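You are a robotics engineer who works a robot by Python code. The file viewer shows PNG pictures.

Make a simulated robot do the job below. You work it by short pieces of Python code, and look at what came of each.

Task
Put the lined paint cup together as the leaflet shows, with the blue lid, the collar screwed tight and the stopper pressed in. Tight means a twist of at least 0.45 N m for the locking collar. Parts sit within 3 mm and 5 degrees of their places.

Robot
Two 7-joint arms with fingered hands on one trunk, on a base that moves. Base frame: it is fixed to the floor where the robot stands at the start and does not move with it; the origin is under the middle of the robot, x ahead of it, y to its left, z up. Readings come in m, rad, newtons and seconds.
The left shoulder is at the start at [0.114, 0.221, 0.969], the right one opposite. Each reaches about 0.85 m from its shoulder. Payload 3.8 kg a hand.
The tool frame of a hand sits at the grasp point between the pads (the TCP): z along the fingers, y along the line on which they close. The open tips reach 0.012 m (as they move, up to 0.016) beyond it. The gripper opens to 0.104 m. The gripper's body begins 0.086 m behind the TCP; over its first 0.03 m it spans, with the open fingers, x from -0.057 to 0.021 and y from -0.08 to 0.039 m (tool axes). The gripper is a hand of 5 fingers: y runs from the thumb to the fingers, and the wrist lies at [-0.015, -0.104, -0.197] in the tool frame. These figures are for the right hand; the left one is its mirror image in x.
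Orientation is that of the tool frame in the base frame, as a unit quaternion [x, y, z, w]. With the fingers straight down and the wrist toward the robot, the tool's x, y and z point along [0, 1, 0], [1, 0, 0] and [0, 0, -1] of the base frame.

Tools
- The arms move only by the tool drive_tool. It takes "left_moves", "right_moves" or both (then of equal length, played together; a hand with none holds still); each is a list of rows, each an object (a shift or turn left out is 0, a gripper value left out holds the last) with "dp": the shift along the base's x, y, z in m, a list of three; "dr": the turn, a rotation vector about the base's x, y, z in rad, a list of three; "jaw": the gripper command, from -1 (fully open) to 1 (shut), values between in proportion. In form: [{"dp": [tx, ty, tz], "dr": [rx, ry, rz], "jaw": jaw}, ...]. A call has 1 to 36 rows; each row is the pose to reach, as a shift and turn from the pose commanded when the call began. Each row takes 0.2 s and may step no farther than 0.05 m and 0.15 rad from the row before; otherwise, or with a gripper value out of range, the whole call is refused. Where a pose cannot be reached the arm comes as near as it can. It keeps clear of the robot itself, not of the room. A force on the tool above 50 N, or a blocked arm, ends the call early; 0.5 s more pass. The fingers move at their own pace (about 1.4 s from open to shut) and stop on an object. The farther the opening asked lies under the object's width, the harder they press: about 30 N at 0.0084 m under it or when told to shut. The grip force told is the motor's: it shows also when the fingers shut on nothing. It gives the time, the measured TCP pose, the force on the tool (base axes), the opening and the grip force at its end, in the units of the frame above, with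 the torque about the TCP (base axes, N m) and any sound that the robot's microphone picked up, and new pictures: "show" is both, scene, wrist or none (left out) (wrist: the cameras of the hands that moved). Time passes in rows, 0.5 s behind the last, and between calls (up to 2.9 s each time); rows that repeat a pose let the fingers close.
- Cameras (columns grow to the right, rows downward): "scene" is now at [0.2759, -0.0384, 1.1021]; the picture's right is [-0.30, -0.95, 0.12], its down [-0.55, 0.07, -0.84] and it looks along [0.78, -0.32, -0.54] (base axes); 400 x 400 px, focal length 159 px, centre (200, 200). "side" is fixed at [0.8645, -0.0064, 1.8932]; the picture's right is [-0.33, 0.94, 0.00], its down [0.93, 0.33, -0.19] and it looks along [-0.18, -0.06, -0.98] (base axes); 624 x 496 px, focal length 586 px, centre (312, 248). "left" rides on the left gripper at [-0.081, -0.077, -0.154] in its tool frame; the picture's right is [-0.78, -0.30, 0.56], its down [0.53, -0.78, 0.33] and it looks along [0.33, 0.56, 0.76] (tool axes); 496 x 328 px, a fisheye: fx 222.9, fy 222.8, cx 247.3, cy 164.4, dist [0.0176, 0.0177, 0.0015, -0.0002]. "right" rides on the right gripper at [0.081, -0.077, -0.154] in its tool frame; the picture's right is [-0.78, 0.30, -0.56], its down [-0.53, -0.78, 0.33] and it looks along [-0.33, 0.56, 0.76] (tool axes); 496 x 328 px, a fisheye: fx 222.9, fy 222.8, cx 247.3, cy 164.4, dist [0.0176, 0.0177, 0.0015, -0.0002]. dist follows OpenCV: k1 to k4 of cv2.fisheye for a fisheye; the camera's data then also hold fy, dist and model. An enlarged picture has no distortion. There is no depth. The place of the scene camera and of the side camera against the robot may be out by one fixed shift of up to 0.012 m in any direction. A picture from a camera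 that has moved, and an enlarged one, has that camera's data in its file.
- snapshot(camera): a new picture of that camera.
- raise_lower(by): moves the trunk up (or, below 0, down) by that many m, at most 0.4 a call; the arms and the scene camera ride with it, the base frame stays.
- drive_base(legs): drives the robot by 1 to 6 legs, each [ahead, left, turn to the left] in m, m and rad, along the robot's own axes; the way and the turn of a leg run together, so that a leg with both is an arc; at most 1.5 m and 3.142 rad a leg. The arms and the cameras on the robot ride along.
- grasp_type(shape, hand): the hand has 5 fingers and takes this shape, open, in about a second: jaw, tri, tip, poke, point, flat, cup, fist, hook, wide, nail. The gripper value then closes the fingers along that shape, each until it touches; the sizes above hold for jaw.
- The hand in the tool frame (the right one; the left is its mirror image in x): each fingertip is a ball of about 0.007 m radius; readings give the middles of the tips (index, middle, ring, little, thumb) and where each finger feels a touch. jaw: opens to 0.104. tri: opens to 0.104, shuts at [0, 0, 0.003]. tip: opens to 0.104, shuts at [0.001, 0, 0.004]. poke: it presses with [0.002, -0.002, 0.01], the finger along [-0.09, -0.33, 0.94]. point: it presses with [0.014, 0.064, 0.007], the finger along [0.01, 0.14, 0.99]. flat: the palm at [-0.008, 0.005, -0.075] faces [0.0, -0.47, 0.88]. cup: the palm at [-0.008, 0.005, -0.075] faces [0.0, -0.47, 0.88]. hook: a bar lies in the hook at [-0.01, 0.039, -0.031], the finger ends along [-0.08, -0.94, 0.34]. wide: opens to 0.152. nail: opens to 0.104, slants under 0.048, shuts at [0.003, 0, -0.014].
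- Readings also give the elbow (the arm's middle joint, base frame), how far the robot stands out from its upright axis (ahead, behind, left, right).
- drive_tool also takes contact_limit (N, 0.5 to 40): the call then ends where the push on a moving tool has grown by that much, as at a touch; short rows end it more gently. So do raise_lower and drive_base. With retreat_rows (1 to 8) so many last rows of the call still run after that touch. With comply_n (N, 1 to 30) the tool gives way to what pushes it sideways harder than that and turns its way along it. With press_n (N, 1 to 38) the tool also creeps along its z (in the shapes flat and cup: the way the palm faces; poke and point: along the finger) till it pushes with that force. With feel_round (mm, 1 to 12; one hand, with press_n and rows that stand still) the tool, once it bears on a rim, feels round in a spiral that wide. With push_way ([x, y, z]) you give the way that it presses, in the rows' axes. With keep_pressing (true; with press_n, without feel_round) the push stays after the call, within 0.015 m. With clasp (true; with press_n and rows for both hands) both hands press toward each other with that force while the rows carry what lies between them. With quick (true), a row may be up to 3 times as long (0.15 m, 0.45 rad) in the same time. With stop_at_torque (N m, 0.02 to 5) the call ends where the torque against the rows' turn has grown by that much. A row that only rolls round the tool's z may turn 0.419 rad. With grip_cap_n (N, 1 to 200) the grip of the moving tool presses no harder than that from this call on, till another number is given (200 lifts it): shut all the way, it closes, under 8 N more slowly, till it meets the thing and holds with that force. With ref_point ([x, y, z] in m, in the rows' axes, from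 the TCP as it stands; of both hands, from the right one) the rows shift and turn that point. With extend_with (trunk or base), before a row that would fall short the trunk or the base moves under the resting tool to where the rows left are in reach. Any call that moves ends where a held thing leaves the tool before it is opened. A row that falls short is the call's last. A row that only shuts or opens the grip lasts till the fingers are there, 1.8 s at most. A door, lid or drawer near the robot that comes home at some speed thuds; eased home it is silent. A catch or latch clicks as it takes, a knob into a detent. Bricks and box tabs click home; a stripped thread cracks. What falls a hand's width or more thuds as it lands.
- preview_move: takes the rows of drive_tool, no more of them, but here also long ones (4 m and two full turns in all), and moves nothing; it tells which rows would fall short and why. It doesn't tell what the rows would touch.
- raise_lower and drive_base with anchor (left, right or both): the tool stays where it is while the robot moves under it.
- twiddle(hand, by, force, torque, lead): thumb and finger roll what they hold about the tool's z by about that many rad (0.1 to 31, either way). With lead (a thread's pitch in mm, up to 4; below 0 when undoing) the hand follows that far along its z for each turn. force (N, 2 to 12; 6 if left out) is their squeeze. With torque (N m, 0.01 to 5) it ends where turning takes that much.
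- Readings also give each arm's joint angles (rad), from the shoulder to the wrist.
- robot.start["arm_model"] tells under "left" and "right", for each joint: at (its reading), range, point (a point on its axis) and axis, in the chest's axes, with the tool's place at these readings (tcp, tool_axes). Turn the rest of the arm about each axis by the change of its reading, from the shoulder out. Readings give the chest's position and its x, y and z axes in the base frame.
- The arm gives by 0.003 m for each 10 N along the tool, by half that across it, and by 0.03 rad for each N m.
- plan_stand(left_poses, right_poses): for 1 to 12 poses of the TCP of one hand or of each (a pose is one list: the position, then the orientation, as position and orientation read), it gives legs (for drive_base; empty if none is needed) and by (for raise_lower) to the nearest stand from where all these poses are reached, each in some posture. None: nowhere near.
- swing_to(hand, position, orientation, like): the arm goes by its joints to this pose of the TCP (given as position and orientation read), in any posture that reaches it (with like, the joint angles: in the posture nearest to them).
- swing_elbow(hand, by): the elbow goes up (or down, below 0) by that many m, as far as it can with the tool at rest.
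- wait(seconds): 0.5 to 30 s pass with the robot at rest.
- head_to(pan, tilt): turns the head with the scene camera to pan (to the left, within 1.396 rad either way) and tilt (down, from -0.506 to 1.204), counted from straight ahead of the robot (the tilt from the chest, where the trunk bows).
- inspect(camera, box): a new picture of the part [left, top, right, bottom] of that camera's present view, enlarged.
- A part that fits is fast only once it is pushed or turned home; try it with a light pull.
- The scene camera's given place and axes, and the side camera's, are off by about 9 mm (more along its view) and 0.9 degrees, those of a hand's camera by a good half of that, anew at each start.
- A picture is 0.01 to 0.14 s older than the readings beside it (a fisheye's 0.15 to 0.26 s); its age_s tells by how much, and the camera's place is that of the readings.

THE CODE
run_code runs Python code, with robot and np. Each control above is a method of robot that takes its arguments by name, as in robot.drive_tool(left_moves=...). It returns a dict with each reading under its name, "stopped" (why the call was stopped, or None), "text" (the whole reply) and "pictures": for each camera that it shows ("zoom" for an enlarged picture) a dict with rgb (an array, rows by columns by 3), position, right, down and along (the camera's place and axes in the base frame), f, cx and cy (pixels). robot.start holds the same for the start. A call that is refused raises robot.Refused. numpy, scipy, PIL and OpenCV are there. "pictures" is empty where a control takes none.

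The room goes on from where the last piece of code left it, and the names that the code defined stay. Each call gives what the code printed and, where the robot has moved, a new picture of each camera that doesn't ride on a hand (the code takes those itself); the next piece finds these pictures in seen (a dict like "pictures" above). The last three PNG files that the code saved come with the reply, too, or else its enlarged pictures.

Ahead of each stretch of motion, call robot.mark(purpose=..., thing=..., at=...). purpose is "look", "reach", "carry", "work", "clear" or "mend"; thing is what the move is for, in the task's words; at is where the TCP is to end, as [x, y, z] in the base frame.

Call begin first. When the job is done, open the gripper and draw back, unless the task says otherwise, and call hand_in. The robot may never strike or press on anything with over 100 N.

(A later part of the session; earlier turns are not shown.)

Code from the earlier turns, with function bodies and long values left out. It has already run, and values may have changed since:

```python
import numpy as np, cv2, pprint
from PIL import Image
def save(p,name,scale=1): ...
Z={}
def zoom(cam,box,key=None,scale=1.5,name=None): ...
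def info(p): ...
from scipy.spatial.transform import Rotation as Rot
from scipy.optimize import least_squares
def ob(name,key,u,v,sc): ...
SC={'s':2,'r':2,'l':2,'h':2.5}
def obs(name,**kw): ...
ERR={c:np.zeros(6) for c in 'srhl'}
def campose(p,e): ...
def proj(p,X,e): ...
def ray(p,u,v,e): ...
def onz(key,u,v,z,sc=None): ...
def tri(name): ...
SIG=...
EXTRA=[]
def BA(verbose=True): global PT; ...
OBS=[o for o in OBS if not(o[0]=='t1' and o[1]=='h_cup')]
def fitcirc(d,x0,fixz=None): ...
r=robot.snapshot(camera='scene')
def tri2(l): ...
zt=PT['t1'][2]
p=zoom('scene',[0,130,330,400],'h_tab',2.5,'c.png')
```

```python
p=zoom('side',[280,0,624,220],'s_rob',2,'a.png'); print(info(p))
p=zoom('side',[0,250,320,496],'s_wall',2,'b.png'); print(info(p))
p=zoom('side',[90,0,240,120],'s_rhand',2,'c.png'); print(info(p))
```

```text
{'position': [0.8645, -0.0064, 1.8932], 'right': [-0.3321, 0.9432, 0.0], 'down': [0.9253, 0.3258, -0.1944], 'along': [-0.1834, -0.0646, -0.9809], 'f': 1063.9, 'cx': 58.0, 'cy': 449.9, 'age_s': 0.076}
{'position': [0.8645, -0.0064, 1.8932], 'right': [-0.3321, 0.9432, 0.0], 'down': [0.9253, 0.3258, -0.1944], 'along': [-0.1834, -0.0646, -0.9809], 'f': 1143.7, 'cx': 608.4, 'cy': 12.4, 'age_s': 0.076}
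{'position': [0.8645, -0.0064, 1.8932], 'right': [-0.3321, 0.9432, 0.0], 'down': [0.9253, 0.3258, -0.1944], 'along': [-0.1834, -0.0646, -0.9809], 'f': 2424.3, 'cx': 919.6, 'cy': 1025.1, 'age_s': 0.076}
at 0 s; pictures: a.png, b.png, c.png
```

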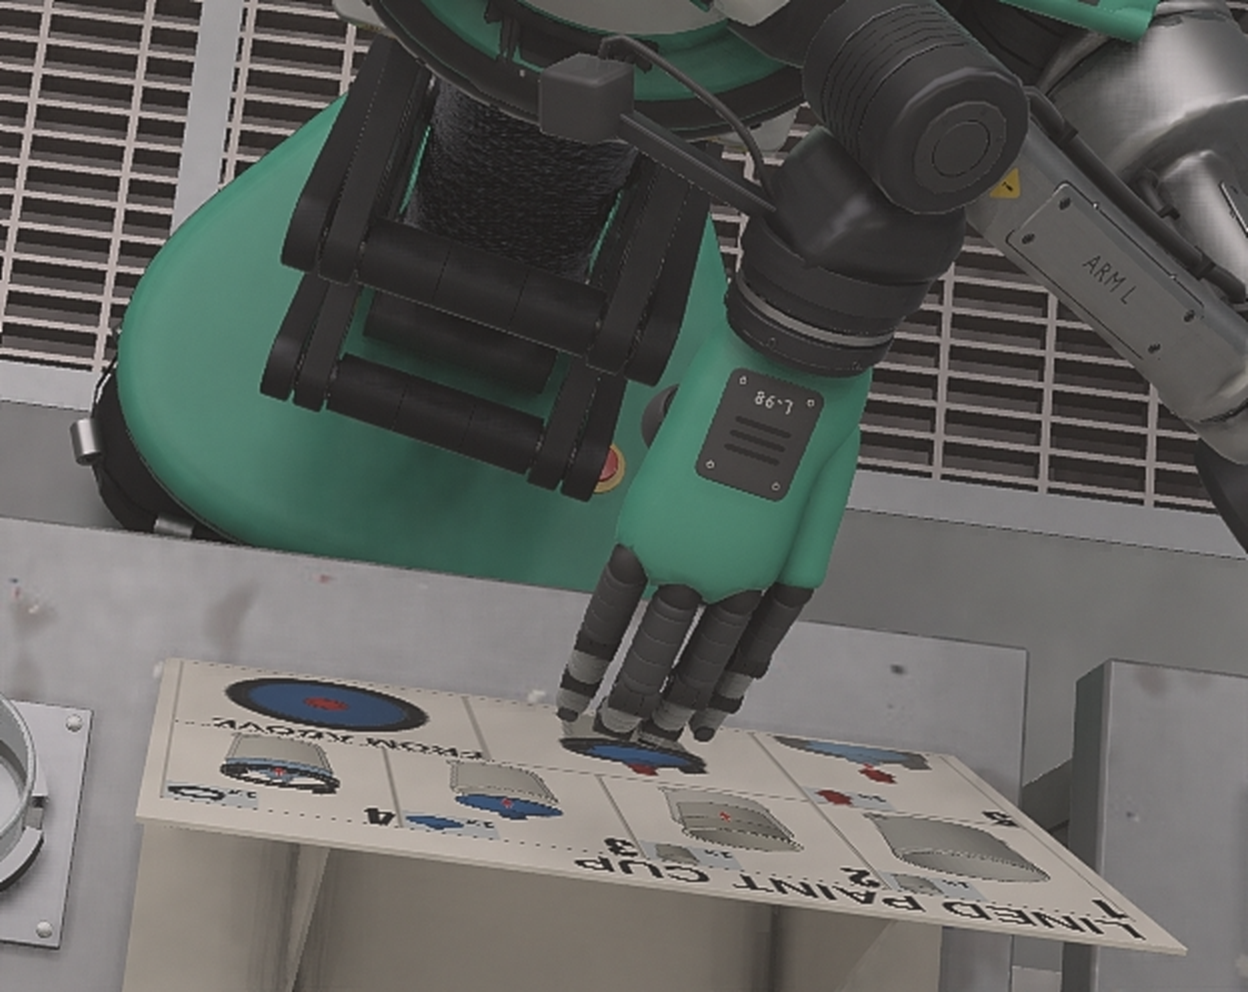

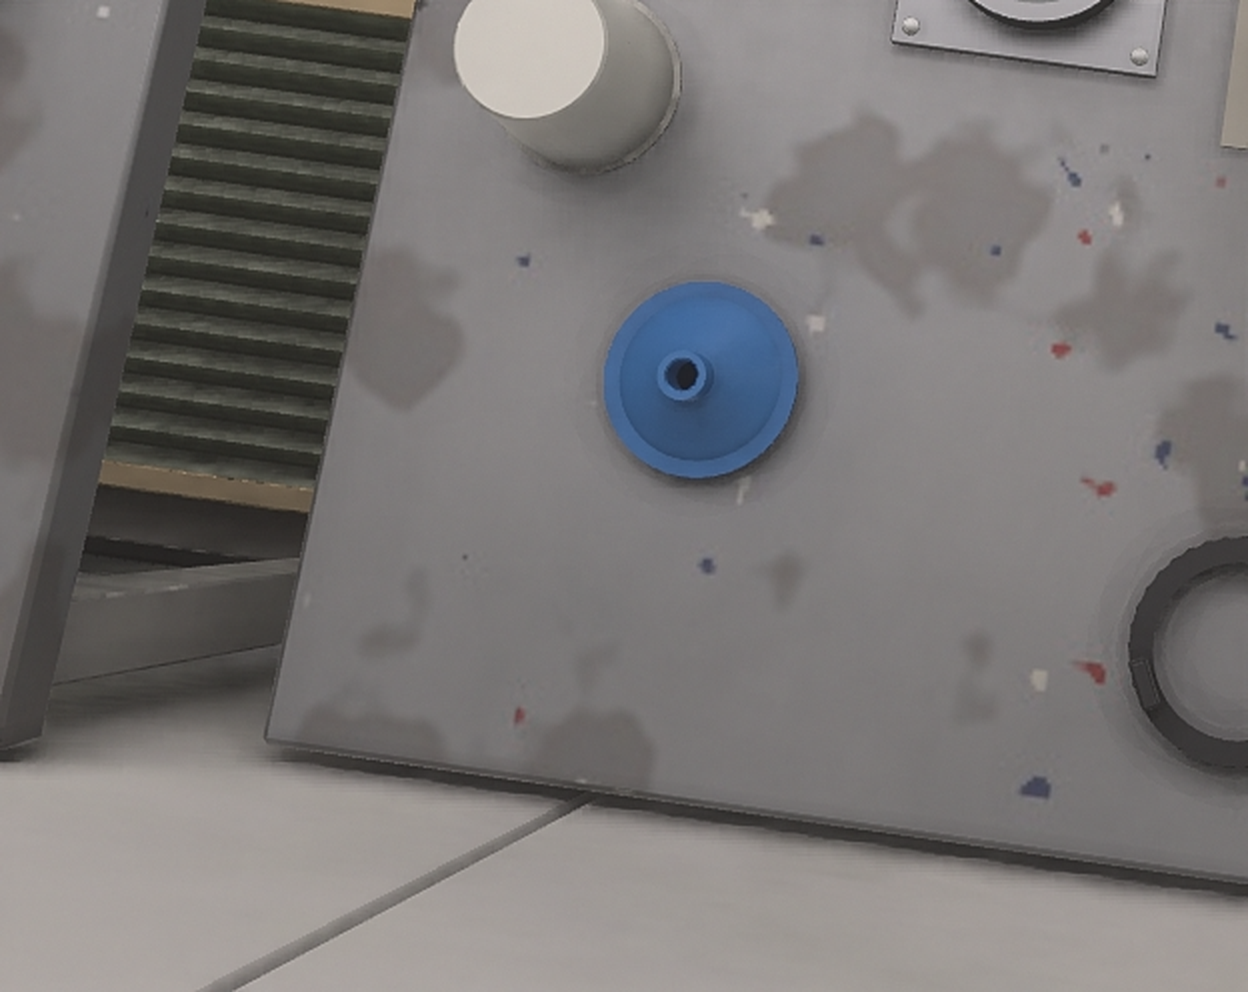

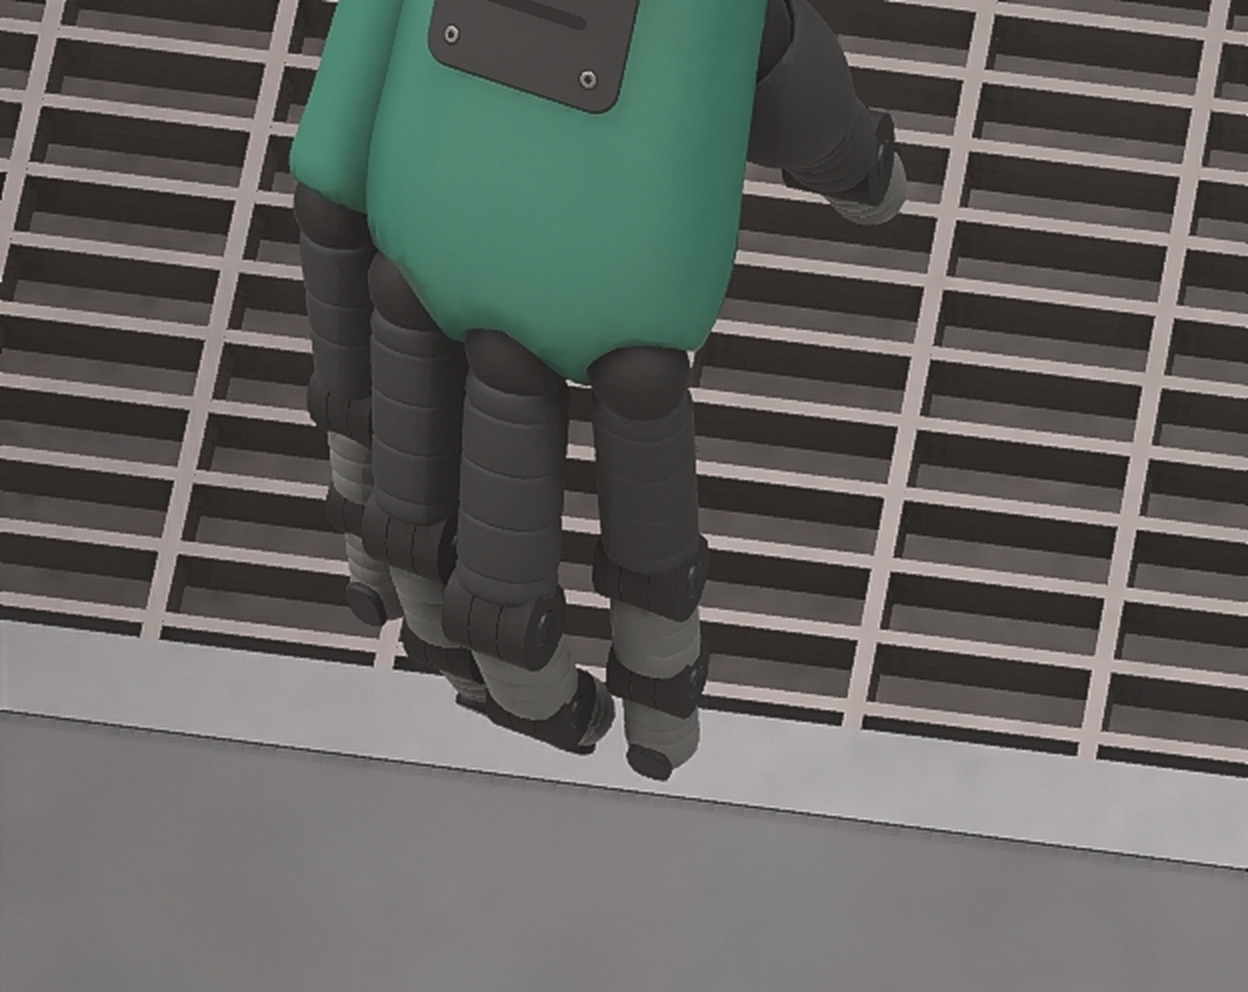

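```python
def t2(l): return tri2([(k,u/SC[k[0]],v/SC[k[0]]) for k,u,v in l])
print('link low R',t2([('s_rob',275,390),('l_base',640,362),('r_base',290,410)]))
print('link up R',t2([('s_rob',297,262),('l_base',835,482),('r_base',115,503)]))
print('link low L',t2([('s_rob',580,495),('l_base',350,420)]))
print('link up L',t2([('s_rob',640,378),('l_base',378,538)]))
print('roller',t2([('s_rob',172,526),('l_base',560,243),('r_base',462,342)]),t2([('s_rob',84,440),('l_base',716,272),('r_base',505,403)]))
print('leg foot',onz('h_tab',690,768,0),onz('r_base',735,202,0))
print('shelf corner',t2([('h_tab',695,718),('r_base',750,189)]))
print('next table corner', tri2([('s_full',62,150),('h_full',288,177)]), tri2([('s_full',2,434),('h_full',214,143)]))
print('cam cube',onz('s_rob',588,95,1.22),onz('s_rob',542,75,1.235),onz('s_rob',630,75,1.235))
AM=robot.start['arm_model']
def FK(side,q,chest=None):
    m=AM[side]; R=np.eye(3); t=np.zeros(3); pts=[]; axs=[]
    for i in range(7):
        a=np.array(m['axis'][i]);a=a/np.linalg.norm(a); p=np.array(m['point'][i])
        pts.append(R@p+t); axs.append(R@a)
        Ri=Rot.from_rotvec(a*(q[i]-m['at'][i])).as_matrix()
        t=R@(p-Ri@p)+t; R=R@Ri
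    tcp=R@np.array(m['tcp'])+t; Rt=R@np.array(m['tool_axes']).T
    pts=np.array(pts); axs=np.array(axs)
    if chest is not None:
        c,Rc=chest; return Rc@tcp+c,Rc@Rt,pts@Rc.T+c,axs@Rc.T
    return tcp,Rt,pts,axs
def chest_of(r): return np.array(r['chest position']),np.array(r['chest axes']).T
S=robot.start
for s in ('left','right'):
    o=FK(s,S[s+'_joint angles'],chest_of(S)); print(o[0],'\n',o[2], '\n', (o[2]-o[0])@o[1],'\n',o[3]@o[1])
    o=FK(s,np.zeros(7)); print('zero',o[0],'\n',o[2],'\n',o[3])
```

```text
link low R [ 0.1864 -0.1134  0.4337]
link up R [ 0.1853 -0.1154  0.6228]
link low L [0.1835 0.1205 0.43  ]
link up L [0.1844 0.118  0.6244]
roller [ 0.2244 -0.1709  0.2052] [ 0.1712 -0.2667  0.1955]
leg foot [ 0.5532 -0.4434  0.    ] [ 0.5543 -0.4334  0.    ]
shelf corner [ 0.5683 -0.4213  0.1815]
next table corner [ 0.6567 -0.5319  0.9074] [ 1.1238 -0.4291  0.9033]
cam cube [0.4069 0.0141 1.22  ] [ 0.4152 -0.0031  1.235 ] [0.405  0.0249 1.235 ]
[0.5013 0.0967 1.0643] 
 [[0.1142 0.1523 0.9695]
 [0.1142 0.2214 0.9695]
 [0.183  0.2713 0.9907]
 [0.3522 0.3677 1.0598]
 [0.3832 0.2928 1.1327]
 [0.3967 0.1113 1.2615]
 [0.4299 0.1114 1.2176]] 
 [[ 0.0557 -0.387   0.0948]
 [ 0.1248 -0.387   0.0949]
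 [ 0.1747 -0.3182  0.0739]
 [ 0.2711 -0.149   0.0049]
 [ 0.1963 -0.1179 -0.0681]
 [ 0.015  -0.1045 -0.1973]
 [ 0.015  -0.0714 -0.1534]] 
 [[-1.     -0.0006 -0.0018]
 [ 0.0019 -0.2933 -0.9561]
 [-0.5702 -0.7858  0.2398]
 [-0.4584  0.5467  0.7008]
 [ 0.8131 -0.0603  0.579 ]
 [-0.4383 -0.7179  0.541 ]
 [ 0.     -0.6019 -0.7987]]
zero [ 0.0048  0.2061 -0.8404] 
 [[ 0.0396  0.1521  0.0001]
 [ 0.0396  0.2212  0.0001]
 [ 0.0397  0.2212 -0.0875]
 [ 0.0693  0.2211 -0.2919]
 [ 0.0399  0.221  -0.3969]
 [ 0.04    0.221  -0.62  ]
 [ 0.04    0.2211 -0.675 ]] 
 [[ 0.     -1.      0.0001]
 [ 1.      0.      0.0004]
 [-0.0003  0.0002  1.    ]
 [-0.0001 -1.      0.0002]
 [-0.0003  0.0002  1.    ]
 [-0.0001 -1.      0.0001]
 [-0.0003  0.0001  1.    ]]
[ 0.4799 -0.3534  1.0592] 
 [[ 0.1143 -0.1518  0.9696]
 [ 0.1143 -0.2208  0.9696]
 [ 0.1087 -0.3028  1.    ]
 [ 0.1187 -0.4891  1.0888]
 [ 0.2043 -0.4674  1.1526]
 [ 0.3752 -0.3685  1.2564]
 [ 0.4083 -0.3685  1.2125]] 
 [[ 0.2019 -0.3656  0.0893]
 [ 0.1329 -0.3656  0.0893]
 [ 0.0509 -0.3712  0.0589]
 [-0.1354 -0.3613 -0.0299]
 [-0.1137 -0.2756 -0.0937]
 [-0.015  -0.1045 -0.1973]
 [-0.015  -0.0714 -0.1533]] 
 [[-1.     -0.0006  0.0001]
 [ 0.0008 -0.9836  0.1806]
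 [-0.9354 -0.0644 -0.3475]
 [ 0.3112 -0.6173 -0.7227]
 [ 0.4429  0.7669 -0.4644]
 [-0.8956  0.3553 -0.2677]
 [-0.0001  0.6019  0.7987]]
zero [ 0.0047 -0.2061 -0.8404] 
 [[ 0.0396 -0.152   0.0002]
 [ 0.0396 -0.221   0.0002]
 [ 0.0396 -0.221  -0.0874]
 [ 0.0693 -0.2211 -0.2919]
 [ 0.0398 -0.221  -0.3968]
 [ 0.0399 -0.2211 -0.6199]
 [ 0.0399 -0.2211 -0.6749]] 
 [[ 0.     -1.      0.0001]
 [-1.      0.0001 -0.0004]
 [ 0.0004 -0.0001 -1.    ]
 [-0.0001 -1.      0.0001]
 [ 0.0003 -0.0002 -1.    ]
 [-0.0002 -1.      0.0001]
 [ 0.0003 -0.0001 -1.    ]]
at 0 s; pictures: none, as the robot has not moved
```

```python
TH=0.2105
U=np.array([np.cos(TH),np.sin(TH),0]);V=np.array([-np.sin(TH),np.cos(TH),0]);ZZ=np.array([0,0,1.])
def T(u,v,z): return u*U+v*V+z*ZZ
def uv(p): return np.array([p@U,p@V,p[2]])
def down(psi_deg):  # yaw in the table frame
    a=np.radians(psi_deg)+TH; y=np.array([np.cos(a),np.sin(a),0]); z=-ZZ
    return np.array([np.cross(y,z),y,z]).T
def pose(p,R): return list(map(float,p))+list(map(float,Rot.from_matrix(R).as_quat()))
CUP=np.array([.6375,-.1633,.9113]); LIN=np.array([.7796,-.3426,.9017]); LID=np.array([.891,-.236,.856]); COL=np.array([.9207,.0388,.8257]); STP=np.array([.6166,-.3493,.8467])
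for n,p in dict(CUP=CUP,LIN=LIN,LID=LID,COL=COL,STP=STP).items(): print(n,uv(p))
def ps(**k):
    try:
        r=robot.plan_stand(**k); print(r['text'])
    except robot.Refused as e: print('refused',e)
ps(right_poses=[pose(LIN-[0,0,.02],down(0))])
ps(right_poses=[pose(LID-[0,0,.01],down(0))])
for a in (0,30,60,90): ps(right_poses=[pose(COL-[0,0,.005],down(a))])
ps(left_poses=[pose(CUP+[0,0,.015],down(-30))])
rp=[pose(LIN-[0,0,.02],down(0)),pose(LID-[0,0,.01],down(10)),pose(COL-[0,0,.005],down(40)),pose(CUP+[0,0,.0],down(-20)),pose(CUP,down(50)),pose(CUP,down(110)),pose(STP,down(0))]
ps(right_poses=rp)
ps(right_poses=rp,left_poses=[pose(CUP+[0,0,.015],down(-30)),pose(CUP+[0,0,.11],down(-30))])
```

```text
CUP [ 0.5893 -0.2929  0.9113]
LIN [ 0.6908 -0.4979  0.9017]
LID [ 0.822 -0.417  0.856]
COL [ 0.9085 -0.1544  0.8257]
STP [ 0.53   -0.4704  0.8467]
legs: [[0.15, 0.0, 0.0]]
by: 0.0
legs: [[0.15, 0.0, 0.0], [0.0, 0.0, 0.262]]
by: 0.0
legs: [[0.15, 0.0, 0.0], [0.0, 0.0, 0.524]]
by: 0.0
legs: [[0.15, 0.0, 0.0], [0.0, 0.0, 0.524]]
by: 0.0
legs: [[0.15, -0.075, 0.0], [0.0, 0.0, 1.047]]
by: 0.0
legs: [[0.15, 0.0, 0.0], [0.0, 0.0, 1.047]]
by: 0.0
legs: [[0.075, -0.075, 0.0]]
by: 0.0
legs: [[0.15, 0.0, 0.0], [0.0, 0.0, 0.262]]
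by: 0.0
legs: [[0.15, 0.0, 0.0], [0.0, 0.0, 0.262]]
by: 0.0
at 0 s; pictures: scene, side
```

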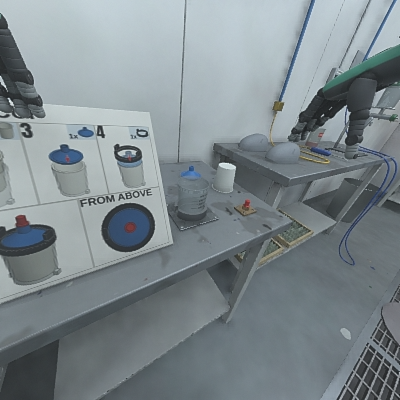

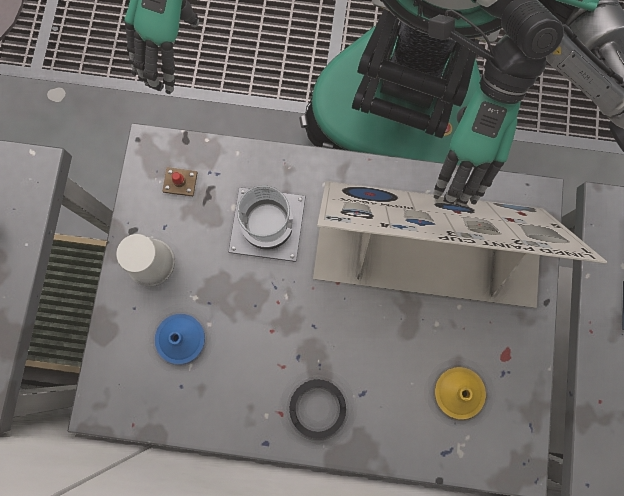

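```python
def IK(side,p,R,chest,q0,iters=60,w_null=0.0,qref=None):
    rng=np.array(AM[side]['range']); q=np.array(q0,float)
    for it in range(iters):
        t,Rt,pts,axs=FK(side,q,chest)
        e=np.r_[p-t,0.3*Rot.from_matrix(R@Rt.T).as_rotvec()]
        if np.linalg.norm(e)<2e-4: break
        J=np.r_[np.cross(axs,t-pts).T,0.3*axs.T]
        W=np.ones(7)
        for _ in range(3):
            Jw=J*W; dq=W*(Jw.T@np.linalg.solve(Jw@Jw.T+1e-4*np.eye(6),e))
            bad=((q+dq<rng[:,0])&(dq<0)&(q<rng[:,0]+1e-3))|((q+dq>rng[:,1])&(dq>0)&(q>rng[:,1]-1e-3))
            if not bad.any(): break
            W[bad]=0
        n=np.abs(dq).max(); dq*=min(1,0.3/max(n,1e-9))
        q=np.clip(q+dq,rng[:,0],rng[:,1])
    return q,np.linalg.norm(e)
# leaflet as points
LB=uv(np.array([0.5217,-0.0865,0.814])); LT=uv(np.array([0.6665,-0.0559,1.0702])); print(LB,LT)
def d_leaf(P):
    P=np.atleast_2d(P); q=np.c_[P@U,P@V,P[:,2]]
    a=np.array([LB[0],LB[2]]); b=np.array([LT[0],LT[2]]); d=b-a
    s=np.clip(((q[:,[0,2]]-a)@d)/(d@d),0,1); dd=np.linalg.norm(q[:,[0,2]]-(a+s[:,None]*d),axis=1)
    dv=np.maximum(0,np.maximum(-0.194-q[:,1],q[:,1]-0.235))
    d1=np.hypot(dd,dv)
    du=np.maximum(0,np.maximum(.49-q[:,0],q[:,0]-.68)); d2=np.sqrt(du**2+dv**2+np.maximum(0,q[:,2]-.812)**2)
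    return np.minimum(d1,d2)
def hand_spheres(side,p,R,wide=False):
    m=1 if side=='right' else -1; yf=0.085 if wide else 0.06
    L=[([.081,-.077,-.154],.026),([-.015,-.104,-.197],.055),([-.015,-.071,-.153],.05),([-.015,-.04,-.115],.045),([-.015,0,-.085],.04),([0,-yf,0],.01),([0,-.055,-.05],.018),([.006,yf,0],.01),([-.028,yf,0],.01),([-.045,yf,-.02],.01),([.005,yf-.005,-.04],.014),([-.04,yf-.01,-.05],.014)]
    return np.array([p+R@(np.array(c)*[m,1,1]) for c,r in L]),np.array([r for c,r in L])
def arm_spheres(pts):
    P=[pts[3]+(pts[5]-pts[3])*s for s in np.linspace(0,1,8)]+[pts[1]+(pts[3]-pts[1])*s for s in np.linspace(.4,1,4)]
    return np.array(P),np.full(len(P),.055)
def chest_at(u,v,head,bow=0.378,cx=0.0814,cz=0.984):
    Rz=Rot.from_euler('z',head+TH).as_matrix(); return T(u,v,0)+Rz@np.array([cx,0,cz]),Rz@Rot.from_euler('y',bow).as_matrix()
def clear(side,q,chest,wide=False):
    t,Rt,pts,_=FK(side,q,chest); H,rh=hand_spheres(side,t,Rt,wide); A,ra=arm_spheres(pts)
    P=np.r_[H,A]; r=np.r_[rh,ra]
    hc=chest[0]+chest[1]@np.array([.015,0,.21])
    return dict(leaf=(d_leaf(P)-r).min(),wall=(1.01-P@U-r).min(),head=(np.linalg.norm(P-hc,axis=1)-r-.14)[:-4].min(),elb=uv(pts[3]))
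rs=np.random.RandomState(0)
def best(side,p,R,chest,n=14,wide=False,seed=None):
    rng=np.array(AM[side]['range']); out=[]
    base=np.array(S['right_joint angles']) if seed is None else seed
    for i in range(n):
        q0=np.clip(base+rs.randn(7)*(0.6 if i else 0),rng[:,0],rng[:,1]); q,e=IK(side,p,R,chest,q0)
        if e<1e-3:
            c=clear(side,q,chest,wide); m=np.minimum(q-rng[:,0],rng[:,1]-q).min(); out.append((min(m,.4)+min(c['leaf'],.05)*4,q,m,c))
    if not out: return None
    return max(out,key=lambda o:o[0])
def show(n,b): 
    print(n,'NONE' if b is None else (np.round(b[1],2),'marg %.2f'%b[2],{k:np.round(v,3) for k,v in b[3].items()}))
def sideR(): return np.array([ZZ,U,V]).T
def sideL(): return np.array([-ZZ,U,-V]).T
keys=[('right','lin',LIN-[0,0,.02],down(0)),('right','lid',LID-[0,0,.01],down(10)),('right','col30',COL,down(30)),('right','col60',COL,down(60)),('right','col30up',COL+[0,0,.12],down(30)),
('right','cup-20',CUP,down(-20)),('right','cup40',CUP,down(40)),('right','cup100',CUP,down(100)),('right','cup130',CUP,down(130)),('right','cup40up',CUP+[0,0,.08],down(40)),('right','stp',STP,down(0)),('right','stp40',STP,down(40)),
('left','ins',CUP+[0,0,.015],down(-20)),('left','insup',CUP+[0,0,.11],down(-20)),('right','hoR',T(.56,-.38,1.08),sideR()),('left','hoL',T(.56,-.315,1.08),sideL())]
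for st in [(.17,-.2,.15),(.17,-.2,.15,.15,.01,1.1)]:
    print(st); ch=chest_at(*st)
    for s,n,p,R in keys: show(n,best(s,p,R,ch,seed=np.array(S['right_joint angles'])*([1]*7 if s=='right' else [1,1,-1,1,-1,1,-1]) ))
```

```text
[ 0.4921 -0.1936  0.814 ] [ 0.6401 -0.1939  1.0702]
(0.17, -0.2, 0.15)
lin (array([ 0.31,  1.2 ,  0.62,  2.3 ,  1.21, -1.71,  0.6 ]), 'marg 0.21', {'leaf': np.float64(0.197), 'wall': np.float64(0.249), 'head': np.float64(0.224), 'elb': array([ 0.38 , -0.674,  0.879])})
lid (array([-0.06,  2.13,  0.41,  1.89,  1.63, -0.79,  0.69]), 'marg 0.43', {'leaf': np.float64(0.168), 'wall': np.float64(0.111), 'head': np.float64(0.253), 'elb': array([ 0.45 , -0.625,  1.108])})
col30 (array([ 1.65,  0.33, -0.89,  1.24,  0.88, -1.37,  0.3 ]), 'marg 0.64', {'leaf': np.float64(0.115), 'wall': np.float64(0.017), 'head': np.float64(0.254), 'elb': array([ 0.604, -0.432,  0.903])})
col60 (array([ 1.75,  0.34, -0.97,  1.01,  1.33, -1.29, -0.35]), 'marg 0.71', {'leaf': np.float64(0.144), 'wall': np.float64(0.023), 'head': np.float64(0.25), 'elb': array([ 0.609, -0.432,  0.929])})
col30up (array([ 1.93,  0.27, -0.92,  1.07,  1.02, -1.5 ,  0.27]), 'marg 0.51', {'leaf': np.float64(0.089), 'wall': np.float64(0.017), 'head': np.float64(0.211), 'elb': array([ 0.613, -0.413,  0.982])})
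cup-20 (array([-0.76,  2.19,  1.77,  2.51,  1.57, -1.98,  1.95]), 'marg 0.01', {'leaf': np.float64(0.054), 'wall': np.float64(0.352), 'head': np.float64(-0.009), 'elb': array([ 0.523, -0.594,  1.056])})
cup40 NONE
cup100 (array([-0.37,  1.85,  1.15,  2.21,  2.38, -1.25, -0.72]), 'marg 0.30', {'leaf': np.float64(0.032), 'wall': np.float64(0.333), 'head': np.float64(0.131), 'elb': array([ 0.441, -0.659,  1.039])})
cup130 (array([-0.68,  2.01,  1.42,  2.04,  2.5 , -1.5 , -1.16]), 'marg 0.36', {'leaf': np.float64(0.022), 'wall': np.float64(0.287), 'head': np.float64(0.153), 'elb': array([ 0.489, -0.631,  1.039])})
cup40up (array([-0.35,  1.86,  1.56,  2.34,  1.95, -1.41,  0.61]), 'marg 0.17', {'leaf': np.float64(0.046), 'wall': np.float64(0.336), 'head': np.float64(0.01), 'elb': array([ 0.434, -0.659,  1.052])})
stp NONE
stp40 NONE
ins (array([ 2.97,  0.1 , -1.83,  1.94, -1.27,  0.95, -1.81]), 'marg 0.00', {'leaf': np.float64(0.045), 'wall': np.float64(0.339), 'head': np.float64(-0.06), 'elb': array([0.412, 0.062, 1.215])})
insup (array([ 2.96,  0.15, -1.67,  1.74, -1.15,  1.18, -2.01]), 'marg 0.00', {'leaf': np.float64(0.063), 'wall': np.float64(0.339), 'head': np.float64(-0.056), 'elb': array([0.407, 0.074, 1.217])})
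hoR NONE
hoL (array([-0.64,  2.54,  1.53,  2.44, -2.82,  0.72,  0.25]), 'marg 0.03', {'leaf': np.float64(0.036), 'wall': np.float64(0.38), 'head': np.float64(-0.027), 'elb': array([0.449, 0.209, 1.104])})
(0.17, -0.2, 0.15, 0.15, 0.01, 1.1)
lin (array([ 0.24,  0.81,  0.23,  2.14,  0.72, -1.6 ,  0.39]), 'marg 0.37', {'leaf': np.float64(0.197), 'wall': np.float64(0.249), 'head': np.float64(0.336), 'elb': array([ 0.33 , -0.619,  0.902])})
lid (array([ 0.72,  0.36, -0.  ,  1.6 ,  0.37, -1.53, -0.01]), 'marg 0.48', {'leaf': np.float64(0.168), 'wall': np.float64(0.111), 'head': np.float64(0.361), 'elb': array([ 0.438, -0.487,  0.88 ])})
col30 (array([ 1.41,  0.09, -0.93,  0.61,  0.88, -0.99,  0.03]), 'marg 0.49', {'leaf': np.float64(0.063), 'wall': np.float64(0.017), 'head': np.float64(0.261), 'elb': array([ 0.533, -0.371,  1.021])})
col60 NONE
col30up (array([ 1.59,  0.1 , -0.92,  0.65,  0.94, -1.18,  0.05]), 'marg 0.50', {'leaf': np.float64(0.065), 'wall': np.float64(0.017), 'head': np.float64(0.237), 'elb': array([ 0.542, -0.373,  1.075])})
cup-20 (array([-0.57,  2.41,  0.83,  2.43,  1.29, -1.35,  2.1 ]), 'marg 0.08', {'leaf': np.float64(0.054), 'wall': np.float64(0.352), 'head': np.float64(0.137), 'elb': array([ 0.445, -0.563,  1.255])})
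cup40 (array([-0.1 ,  2.42,  0.2 ,  2.44,  1.44, -0.33,  0.89]), 'marg 0.07', {'leaf': np.float64(0.063), 'wall': np.float64(0.336), 'head': np.float64(0.176), 'elb': array([ 0.361, -0.585,  1.304])})
cup100 (array([ 1.41,  1.19, -1.18,  2.06,  1.96, -1.24, -0.79]), 'marg 0.45', {'leaf': np.float64(0.032), 'wall': np.float64(0.333), 'head': np.float64(0.261), 'elb': array([ 0.42 , -0.65 ,  1.064])})
cup130 (array([ 1.29,  0.96, -1.01,  1.86,  2.01, -1.62, -1.21]), 'marg 0.38', {'leaf': np.float64(0.022), 'wall': np.float64(0.287), 'head': np.float64(0.308), 'elb': array([ 0.461, -0.607,  1.031])})
cup40up (array([-0.05,  2.1 ,  0.47,  2.38,  1.77, -0.77,  0.55]), 'marg 0.13', {'leaf': np.float64(0.046), 'wall': np.float64(0.336), 'head': np.float64(0.146), 'elb': array([ 0.345, -0.645,  1.245])})
stp NONE
stp40 (array([-0.17,  0.35,  0.7 ,  2.5 ,  1.07, -1.79, -0.48]), 'marg 0.02', {'leaf': np.float64(0.225), 'wall': np.float64(0.395), 'head': np.float64(0.282), 'elb': array([ 0.207, -0.538,  0.833])})
ins (array([ 0.65, -0.4 , -0.78,  1.89, -0.14, -1.91,  0.3 ]), 'marg 0.00', {'leaf': np.float64(0.045), 'wall': np.float64(0.339), 'head': np.float64(0.135), 'elb': array([ 0.348, -0.084,  0.876])})
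insup (array([ 1.65,  0.05, -1.15,  1.81, -2.16,  1.73, -2.07]), 'marg 0.28', {'leaf': np.float64(0.063), 'wall': np.float64(0.339), 'head': np.float64(0.093), 'elb': array([0.477, 0.057, 1.084])})
hoR (array([ 0.18,  0.11,  0.82,  2.46,  1.62, -1.55,  0.99]), 'marg 0.05', {'leaf': np.float64(0.176), 'wall': np.float64(0.38), 'head': np.float64(0.252), 'elb': array([ 0.289, -0.459,  0.807])})
hoL (array([ 0.77,  0.35, -0.89,  2.31, -2.72,  0.74, -1.18]), 'marg 0.14', {'leaf': np.float64(0.036), 'wall': np.float64(0.38), 'head': np.float64(0.131), 'elb': array([0.351, 0.13 , 0.875])})
at 0 s; pictures: none, as the robot has not moved
```

```python
robot.mark(purpose="reach",thing="liner",at=[0.78,-0.343,0.882])
r=robot.raise_lower(by=0.18); print(r['text']); LAST=r
```

```text
clock: 2.8
left_position: [0.5024, 0.0965, 1.2428]
left_orientation: [0.706, 0.708, -0.002, -0.002]
left_force: [-0.4, 0.1, 0.6]
left_wrist_torque: [-0.01, 0.04, 0.0]
left_gripper_width: 0.1038
left_grip_force: 0.0
left_shape: jaw
left_fingertips: [[-0.0061, 0.058, 0.0029], [0.0115, 0.0589, 0.0041], [0.0282, 0.0603, 0.0002], [0.0435, 0.0569, -0.0195], [0.0, -0.0592, 0.0023]]
left_joint angles: [1.745, 0.476, -0.845, 1.693, 1.068, -2.012, 0.913]
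left_elbow: [0.3092, 0.3373, 1.2162]
right_position: [0.4809, -0.3537, 1.2367]
right_orientation: [0.706, 0.708, 0.002, 0.0]
right_force: [-0.8, 0.3, -0.6]
right_wrist_torque: [0.0, 0.05, 0.02]
right_gripper_width: 0.1034
right_grip_force: 0.0
right_shape: jaw
right_fingertips: [[0.0063, 0.0578, 0.0033], [-0.0111, 0.0594, 0.0033], [-0.0285, 0.0593, 0.0002], [-0.0431, 0.0571, -0.0185], [-0.0001, -0.0594, 0.0012]]
right_joint angles: [0.044, 2.093, 0.482, 1.74, 1.927, -1.227, 0.405]
right_elbow: [0.0775, -0.4693, 1.333]
trunk travel left (down, up): [-0.255, 0.201]
robot x, y, heading: [-0.0039, 0.0023, 0.001]
stands out: [0.579, 0.316, 0.413, 0.544]
chest position: [0.0027, -0.001, 1.1828]
chest axes: [[0.9941, 0.0001, -0.1088], [0.0, 1.0, 0.0002], [0.1088, -0.0002, 0.9941]]
head pan, tilt: [-0.333, 0.213]
at 3 s; pictures: scene, side
```

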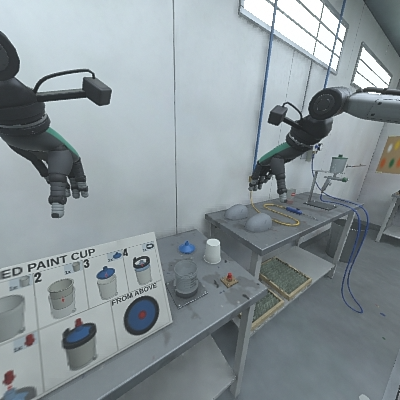

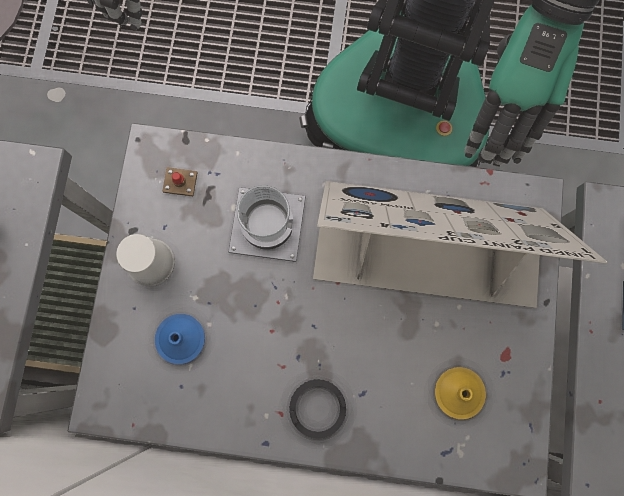

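```python
ZT=PT['t1'][2]
def ortho(p,e,c,half,res=0.0004,z=None):
    n=int(round(half/res)); g=np.arange(-n,n+1)*res
    X,Y=np.meshgrid(c[0]+g,c[1]+g); P=np.c_[X.ravel(),Y.ravel(),np.full(X.size,ZT if z is None else z)]
    q=proj(p,P,e).astype(np.float32)-0.5; im=np.asarray(p['rgb'])
    ok=(q[:,0]>0)&(q[:,1]>0)&(q[:,0]<im.shape[1]-1)&(q[:,1]<im.shape[0]-1)
    o=cv2.remap(im,q[:,0].reshape(X.shape),q[:,1].reshape(X.shape),cv2.INTER_LINEAR)
    return o,ok.reshape(X.shape)
SREF=[]
for x0 in range(70,440,85):
    for y0 in range(120,470,68):
        k='s_ref%d'%len(SREF); y1=min(y0+84,496); zoom('side',[x0,y1-84,x0+104,y1],k); SREF.append(k)
cen=np.array([.76,-.16]); M=None
for k in SREF:
    o,ok=ortho(Z[k],ERR['s'],cen,0.36,0.0006)
    if M is None: M=np.zeros_like(o)
    M[ok]=o[ok]
g=M.astype(np.float32); d=np.linalg.norm(cv2.GaussianBlur(g,(0,0),2.5)-cv2.GaussianBlur(g,(0,0),9),axis=2)
from scipy.ndimage import maximum_filter
pk=np.argwhere((d==maximum_filter(d,25))&(d>14))
SP=[]
for iy,ix in pk:
    P=np.array([cen[0]+(ix-600)*.0006,cen[1]+(iy-600)*.0006,ZT]); q=uv(P)
    if not(.44<q[0]<.995 and -.572<q[1]<.1): continue
    if q[1]>-.215 and .46<q[0]<.71: continue
    if np.abs(q[:2]-[.58,-.295]).max()<.083 or np.abs(q[:2]-[.526,-.474]).max()<.043: continue
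    if min(np.hypot(*(P-c)[:2])-r for c,r in ((LIN,.062),(LIN+[-.01,-.03,0],.05),(LID,.062),(COL,.068)))<0: continue
    SP.append(P)
Mv=M.copy()
for i,P in enumerate(SP):
    c=(int((P[0]-cen[0])/.0006+600),int((P[1]-cen[1])/.0006+600)); cv2.circle(Mv,c,18,(0,255,0),1); cv2.putText(Mv,str(i),(c[0]+18,c[1]),0,.5,(255,255,0))
Image.fromarray(Mv).save('a.png'); print(len(SP))
```

```text
34
at 3 s; pictures: a.png
```

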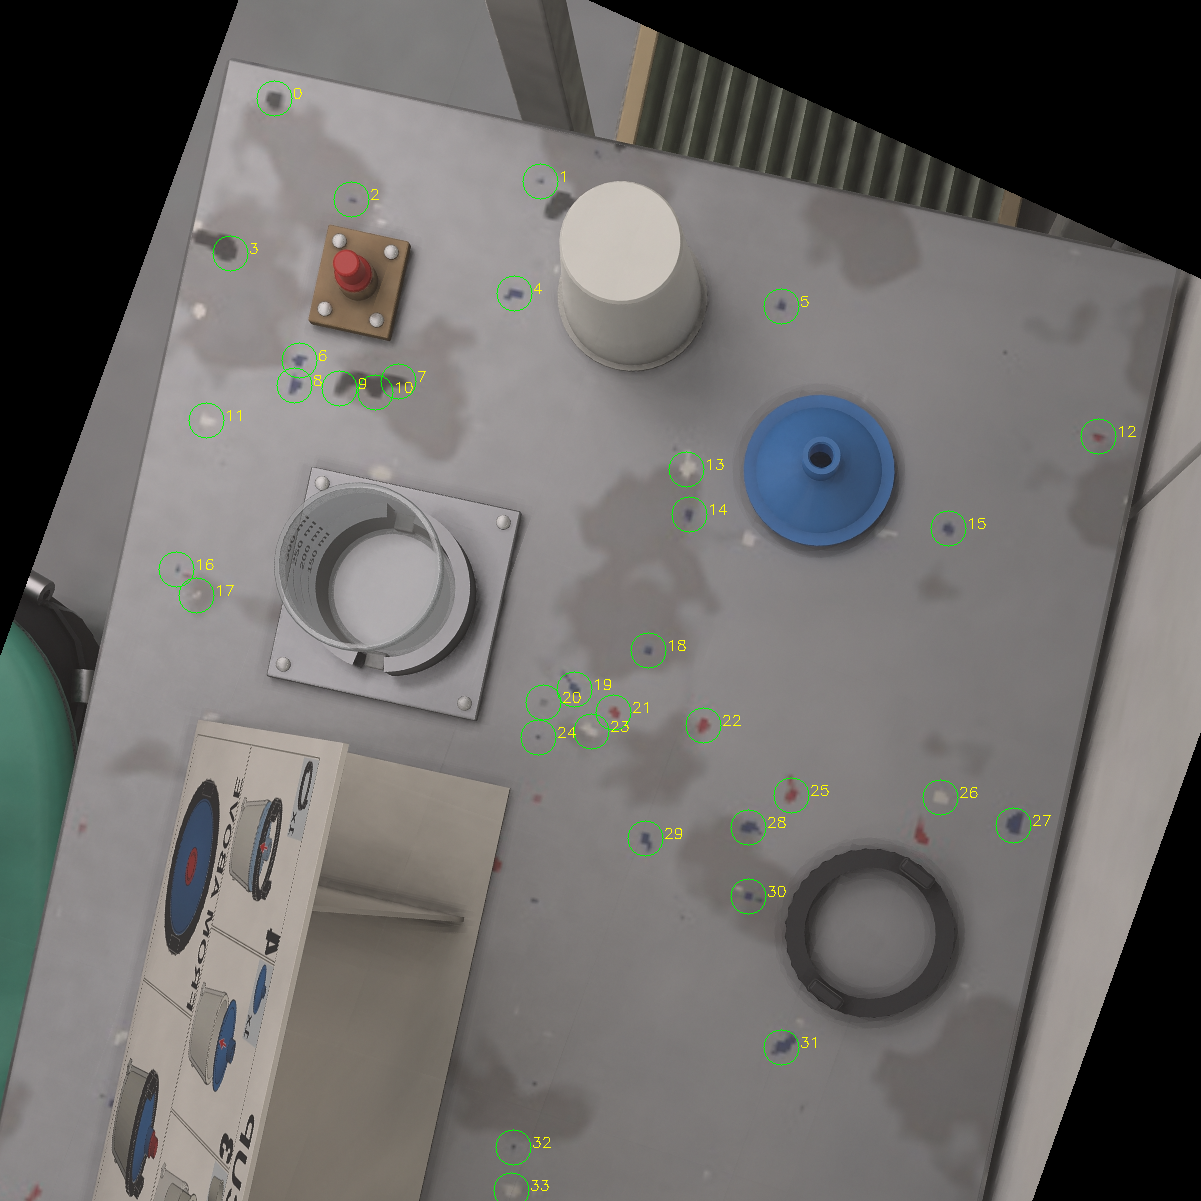

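```python
TEMP={}
for i,P in enumerate(SP):
    if i in (7,9,1,32,33,24,20): continue
    bestk=None
    for k in SREF:
        o,ok=ortho(Z[k],ERR['s'],P,0.010)
        if ok.all(): bestk=k;break
    if bestk is None: continue
    n='t%d'%(100+i); q=proj(Z[bestk],P,ERR['s'])[0]; OBS.append((n,bestk,q[0],q[1])); TEMP[n]=(o,bestk,q)
def Pof(n):
    o,k,q=TEMP[n]; c,d=ray(Z[k],q[0],q[1],ERR['s']); return c+d*(ZT-c[2])/d[2]
def match(key,thr=0.88,search=0.008):
    p=Z[key]; e=ERR[key[0]]; cnt=0
    for n,(t,_,_) in TEMP.items():
        if any(o[0]==n and o[1]==key for o in OBS): continue
        P=Pof(n); c,R=campose(p,e)
        if (P-c)@R[:,2]<0.05: continue
        o,ok=ortho(p,e,P,0.010+search)
        if ok.mean()<0.98: continue
        f=lambda a: cv2.GaussianBlur(a.astype(np.float32),(0,0),1.2)
        s=cv2.matchTemplate(f(o),f(t),cv2.TM_CCOEFF_NORMED); iy,ix=np.unravel_index(s.argmax(),s.shape)
        if s.max()<thr or min(iy,ix)<1 or max(iy,ix)>s.shape[0]-2: continue
        sub=lambda a,b,c:0.5*(a-c)/(a-2*b+c)
        dx=ix+sub(*s[iy,ix-1:ix+2])-(s.shape[1]-1)/2; dy=iy+sub(*s[iy-1:iy+2,ix])-(s.shape[0]-1)/2
        q=proj(p,P+np.array([dx,dy,0])*.0004,e)[0]; OBS.append((n,key,q[0],q[1])); cnt+=1
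    return cnt
NV=[0]
def survey(cam,size=90):
    c={'side':'s','scene':'h','left':'l','right':'r'}[cam]
    p=robot.snapshot(camera=cam)['pictures'][cam]; H,W=p['rgb'].shape[:2]
    NV[0]+=1; Z['%s_raw%d'%(c,NV[0])]=p
    P=np.array([Pof(n) for n in TEMP]); cc,R=campose(p,ERR[c]); q=proj(p,P,ERR[c])
    q=q[((P-cc)@R[:,2]/np.linalg.norm(P-cc,axis=1)>0.45)&(q[:,0]>10)&(q[:,0]<W-10)&(q[:,1]>10)&(q[:,1]<H-10)]
    tot=0;j=0
    while len(q):
        cov=[(np.abs(q-a).max(1)<size*.33).sum() for a in q]; a=q[int(np.argmax(cov))]
        x0=int(np.clip(a[0]-size/2,0,W-size)); y0=int(np.clip(a[1]-size/2,0,H-size))
        k='%s_v%d_%d'%(c,NV[0],j); j+=1
        try: zoom(cam,[x0,y0,x0+size,y0+size],k); tot+=match(k)
        except robot.Refused as e: print(e)
        q=q[np.abs(q-a).max(1)>=size*.33]
    return tot
from scipy.sparse import lil_matrix
def BA(verbose=True):
    global PT,ZT
    OB=[o for o in OBS]; names=sorted({o[0] for o in OB}); idx={n:i for i,n in enumerate(names)}
    init=[]
    for n in names: init.append(PT[n] if n in PT else (Pof(n) if n in TEMP else tri(n)))
    x0=np.r_[np.concatenate([ERR[c] for c in 'srhl']),np.concatenate(init)]
    keys=sorted({o[1] for o in OB}); G={k:[o for o in OB if o[1]==k] for k in keys}
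    GI={k:np.array([idx[o[0]] for o in G[k]]) for k in keys}; GU={k:np.array([[o[2],o[3]] for o in G[k]]) for k in keys}
    ist=[idx[n] for n in names if n[0]=='t' and n[1].isdigit()]
    GS={k:np.array([2.5 if (o[0][0]=='t' and len(o[0])==2) else 1.0 for o in G[k]])[:,None]*max(1,Z[k]['f']/900 if k[0]!='s' else 1) for k in keys}
    def res(x):
        E={c:x[6*i:6*i+6] for i,c in enumerate('srhl')}; P=x[24:].reshape(-1,3); r=[]
        for k in keys: r.append(((proj(Z[k],P[GI[k]],E[k[0]])-GU[k])/GS[k]).ravel())
        for c in 'srhl': r.append(E[c]/SIG[c])
        for g,s in ((ist,.0002),([idx[n] for n in ['P1','P2','P3','P4']],.0002),([idx[n] for n in 'ABCD'],.0002)):
            zs=P[g,2]; r.append((zs-zs.mean())/s)
        for f in EXTRA: r.append(np.atleast_1d(f(E,{n:P[i] for n,i in idx.items()})))
        return np.concatenate(r)
    s=least_squares(res,x0,loss='soft_l1',f_scale=1.5,x_scale=0.001,max_nfev=15); x=s.x
    for i,c in enumerate('srhl'): ERR[c]=x[6*i:6*i+6]
    PT={n:x[24+3*i:27+3*i] for n,i in idx.items()}; ZT=np.mean([x[24+3*i+2] for i in ist])
    sd=np.sqrt(np.diag(np.linalg.inv(s.jac.T@s.jac)))
    rr=res(x); j=0; stat={}
    for k in keys:
        m=len(G[k]); q=rr[j:j+2*m]; j+=2*m; stat.setdefault('_'.join(k.split('_')[:2]) if '_v' in k else k[0],[]).extend(q)
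    if verbose:
        for i,c in enumerate('srhl'): print(c,ERR[c],sd[6*i:6*i+6])
        for n in ['P1','P3','stop','spout','lintop','tabL','tabR']: print(n,PT[n],sd[24+3*idx[n]:27+3*idx[n]])
        print('ZT',ZT,'cup',np.mean([PT[n] for n in ['P1','P2','P3','P4']],0)); print({k:(len(v)//2,round(float(np.sqrt(np.mean(np.square(v)))),2)) for k,v in stat.items()})
for k in ['r_cup','r_lin','r_stop','r_col','h_cup','h_lin','l_cup']: print(k,match(k))
print(survey('right'),survey('left'),survey('scene',68))
BA()
```

```text
r_cup 4
r_lin 3
r_stop 1
r_col 4
h_cup 5
h_lin 3
l_cup 6
54 51 27
s [ 0.0194 -0.0063  0.0002 -0.002  -0.0082 -0.0109] [0.0046 0.0034 0.0031 0.0025 0.0033 0.0038]
r [ 0.0027 -0.0013  0.0004 -0.0076  0.005  -0.0091] [0.0024 0.0023 0.0021 0.0024 0.0015 0.0029]
h [-0.0001  0.0085 -0.0157  0.0069  0.0086  0.0063] [0.0028 0.0022 0.0018 0.0014 0.0035 0.0017]
l [-0.006   0.0017  0.0003  0.0019  0.005  -0.0024] [0.0027 0.0023 0.0021 0.0024 0.0015 0.003 ]
P1 [ 0.5962 -0.2321  0.8085] [0.0022 0.0028 0.0022]
P3 [ 0.6816 -0.0988  0.8086] [0.0023 0.0029 0.0022]
stop [ 0.619  -0.3543  0.8421] [0.0023 0.0028 0.0021]
spout [ 0.8964 -0.2381  0.8514] [0.0026 0.0032 0.0022]
lintop [ 0.7839 -0.346   0.899 ] [0.0025 0.003  0.0021]
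tabL [0.8979 0.0764 0.8344] [0.0027 0.0033 0.0022]
tabR [0.9526 0.0053 0.8342] [0.0027 0.0034 0.0022]
ZT 0.8014360936795926 cup [ 0.6389 -0.1654  0.8086]
{'h': (24, 0.35), 'h_v3': (27, 0.27), 'l': (15, 0.62), 'l_v2': (51, 0.36), 'r': (30, 1.02), 'r_v1': (54, 0.5), 's': (47, 0.47)}
at 3 s; pictures: 096_zoom.png, 097_zoom.png, 098_zoom.png
```

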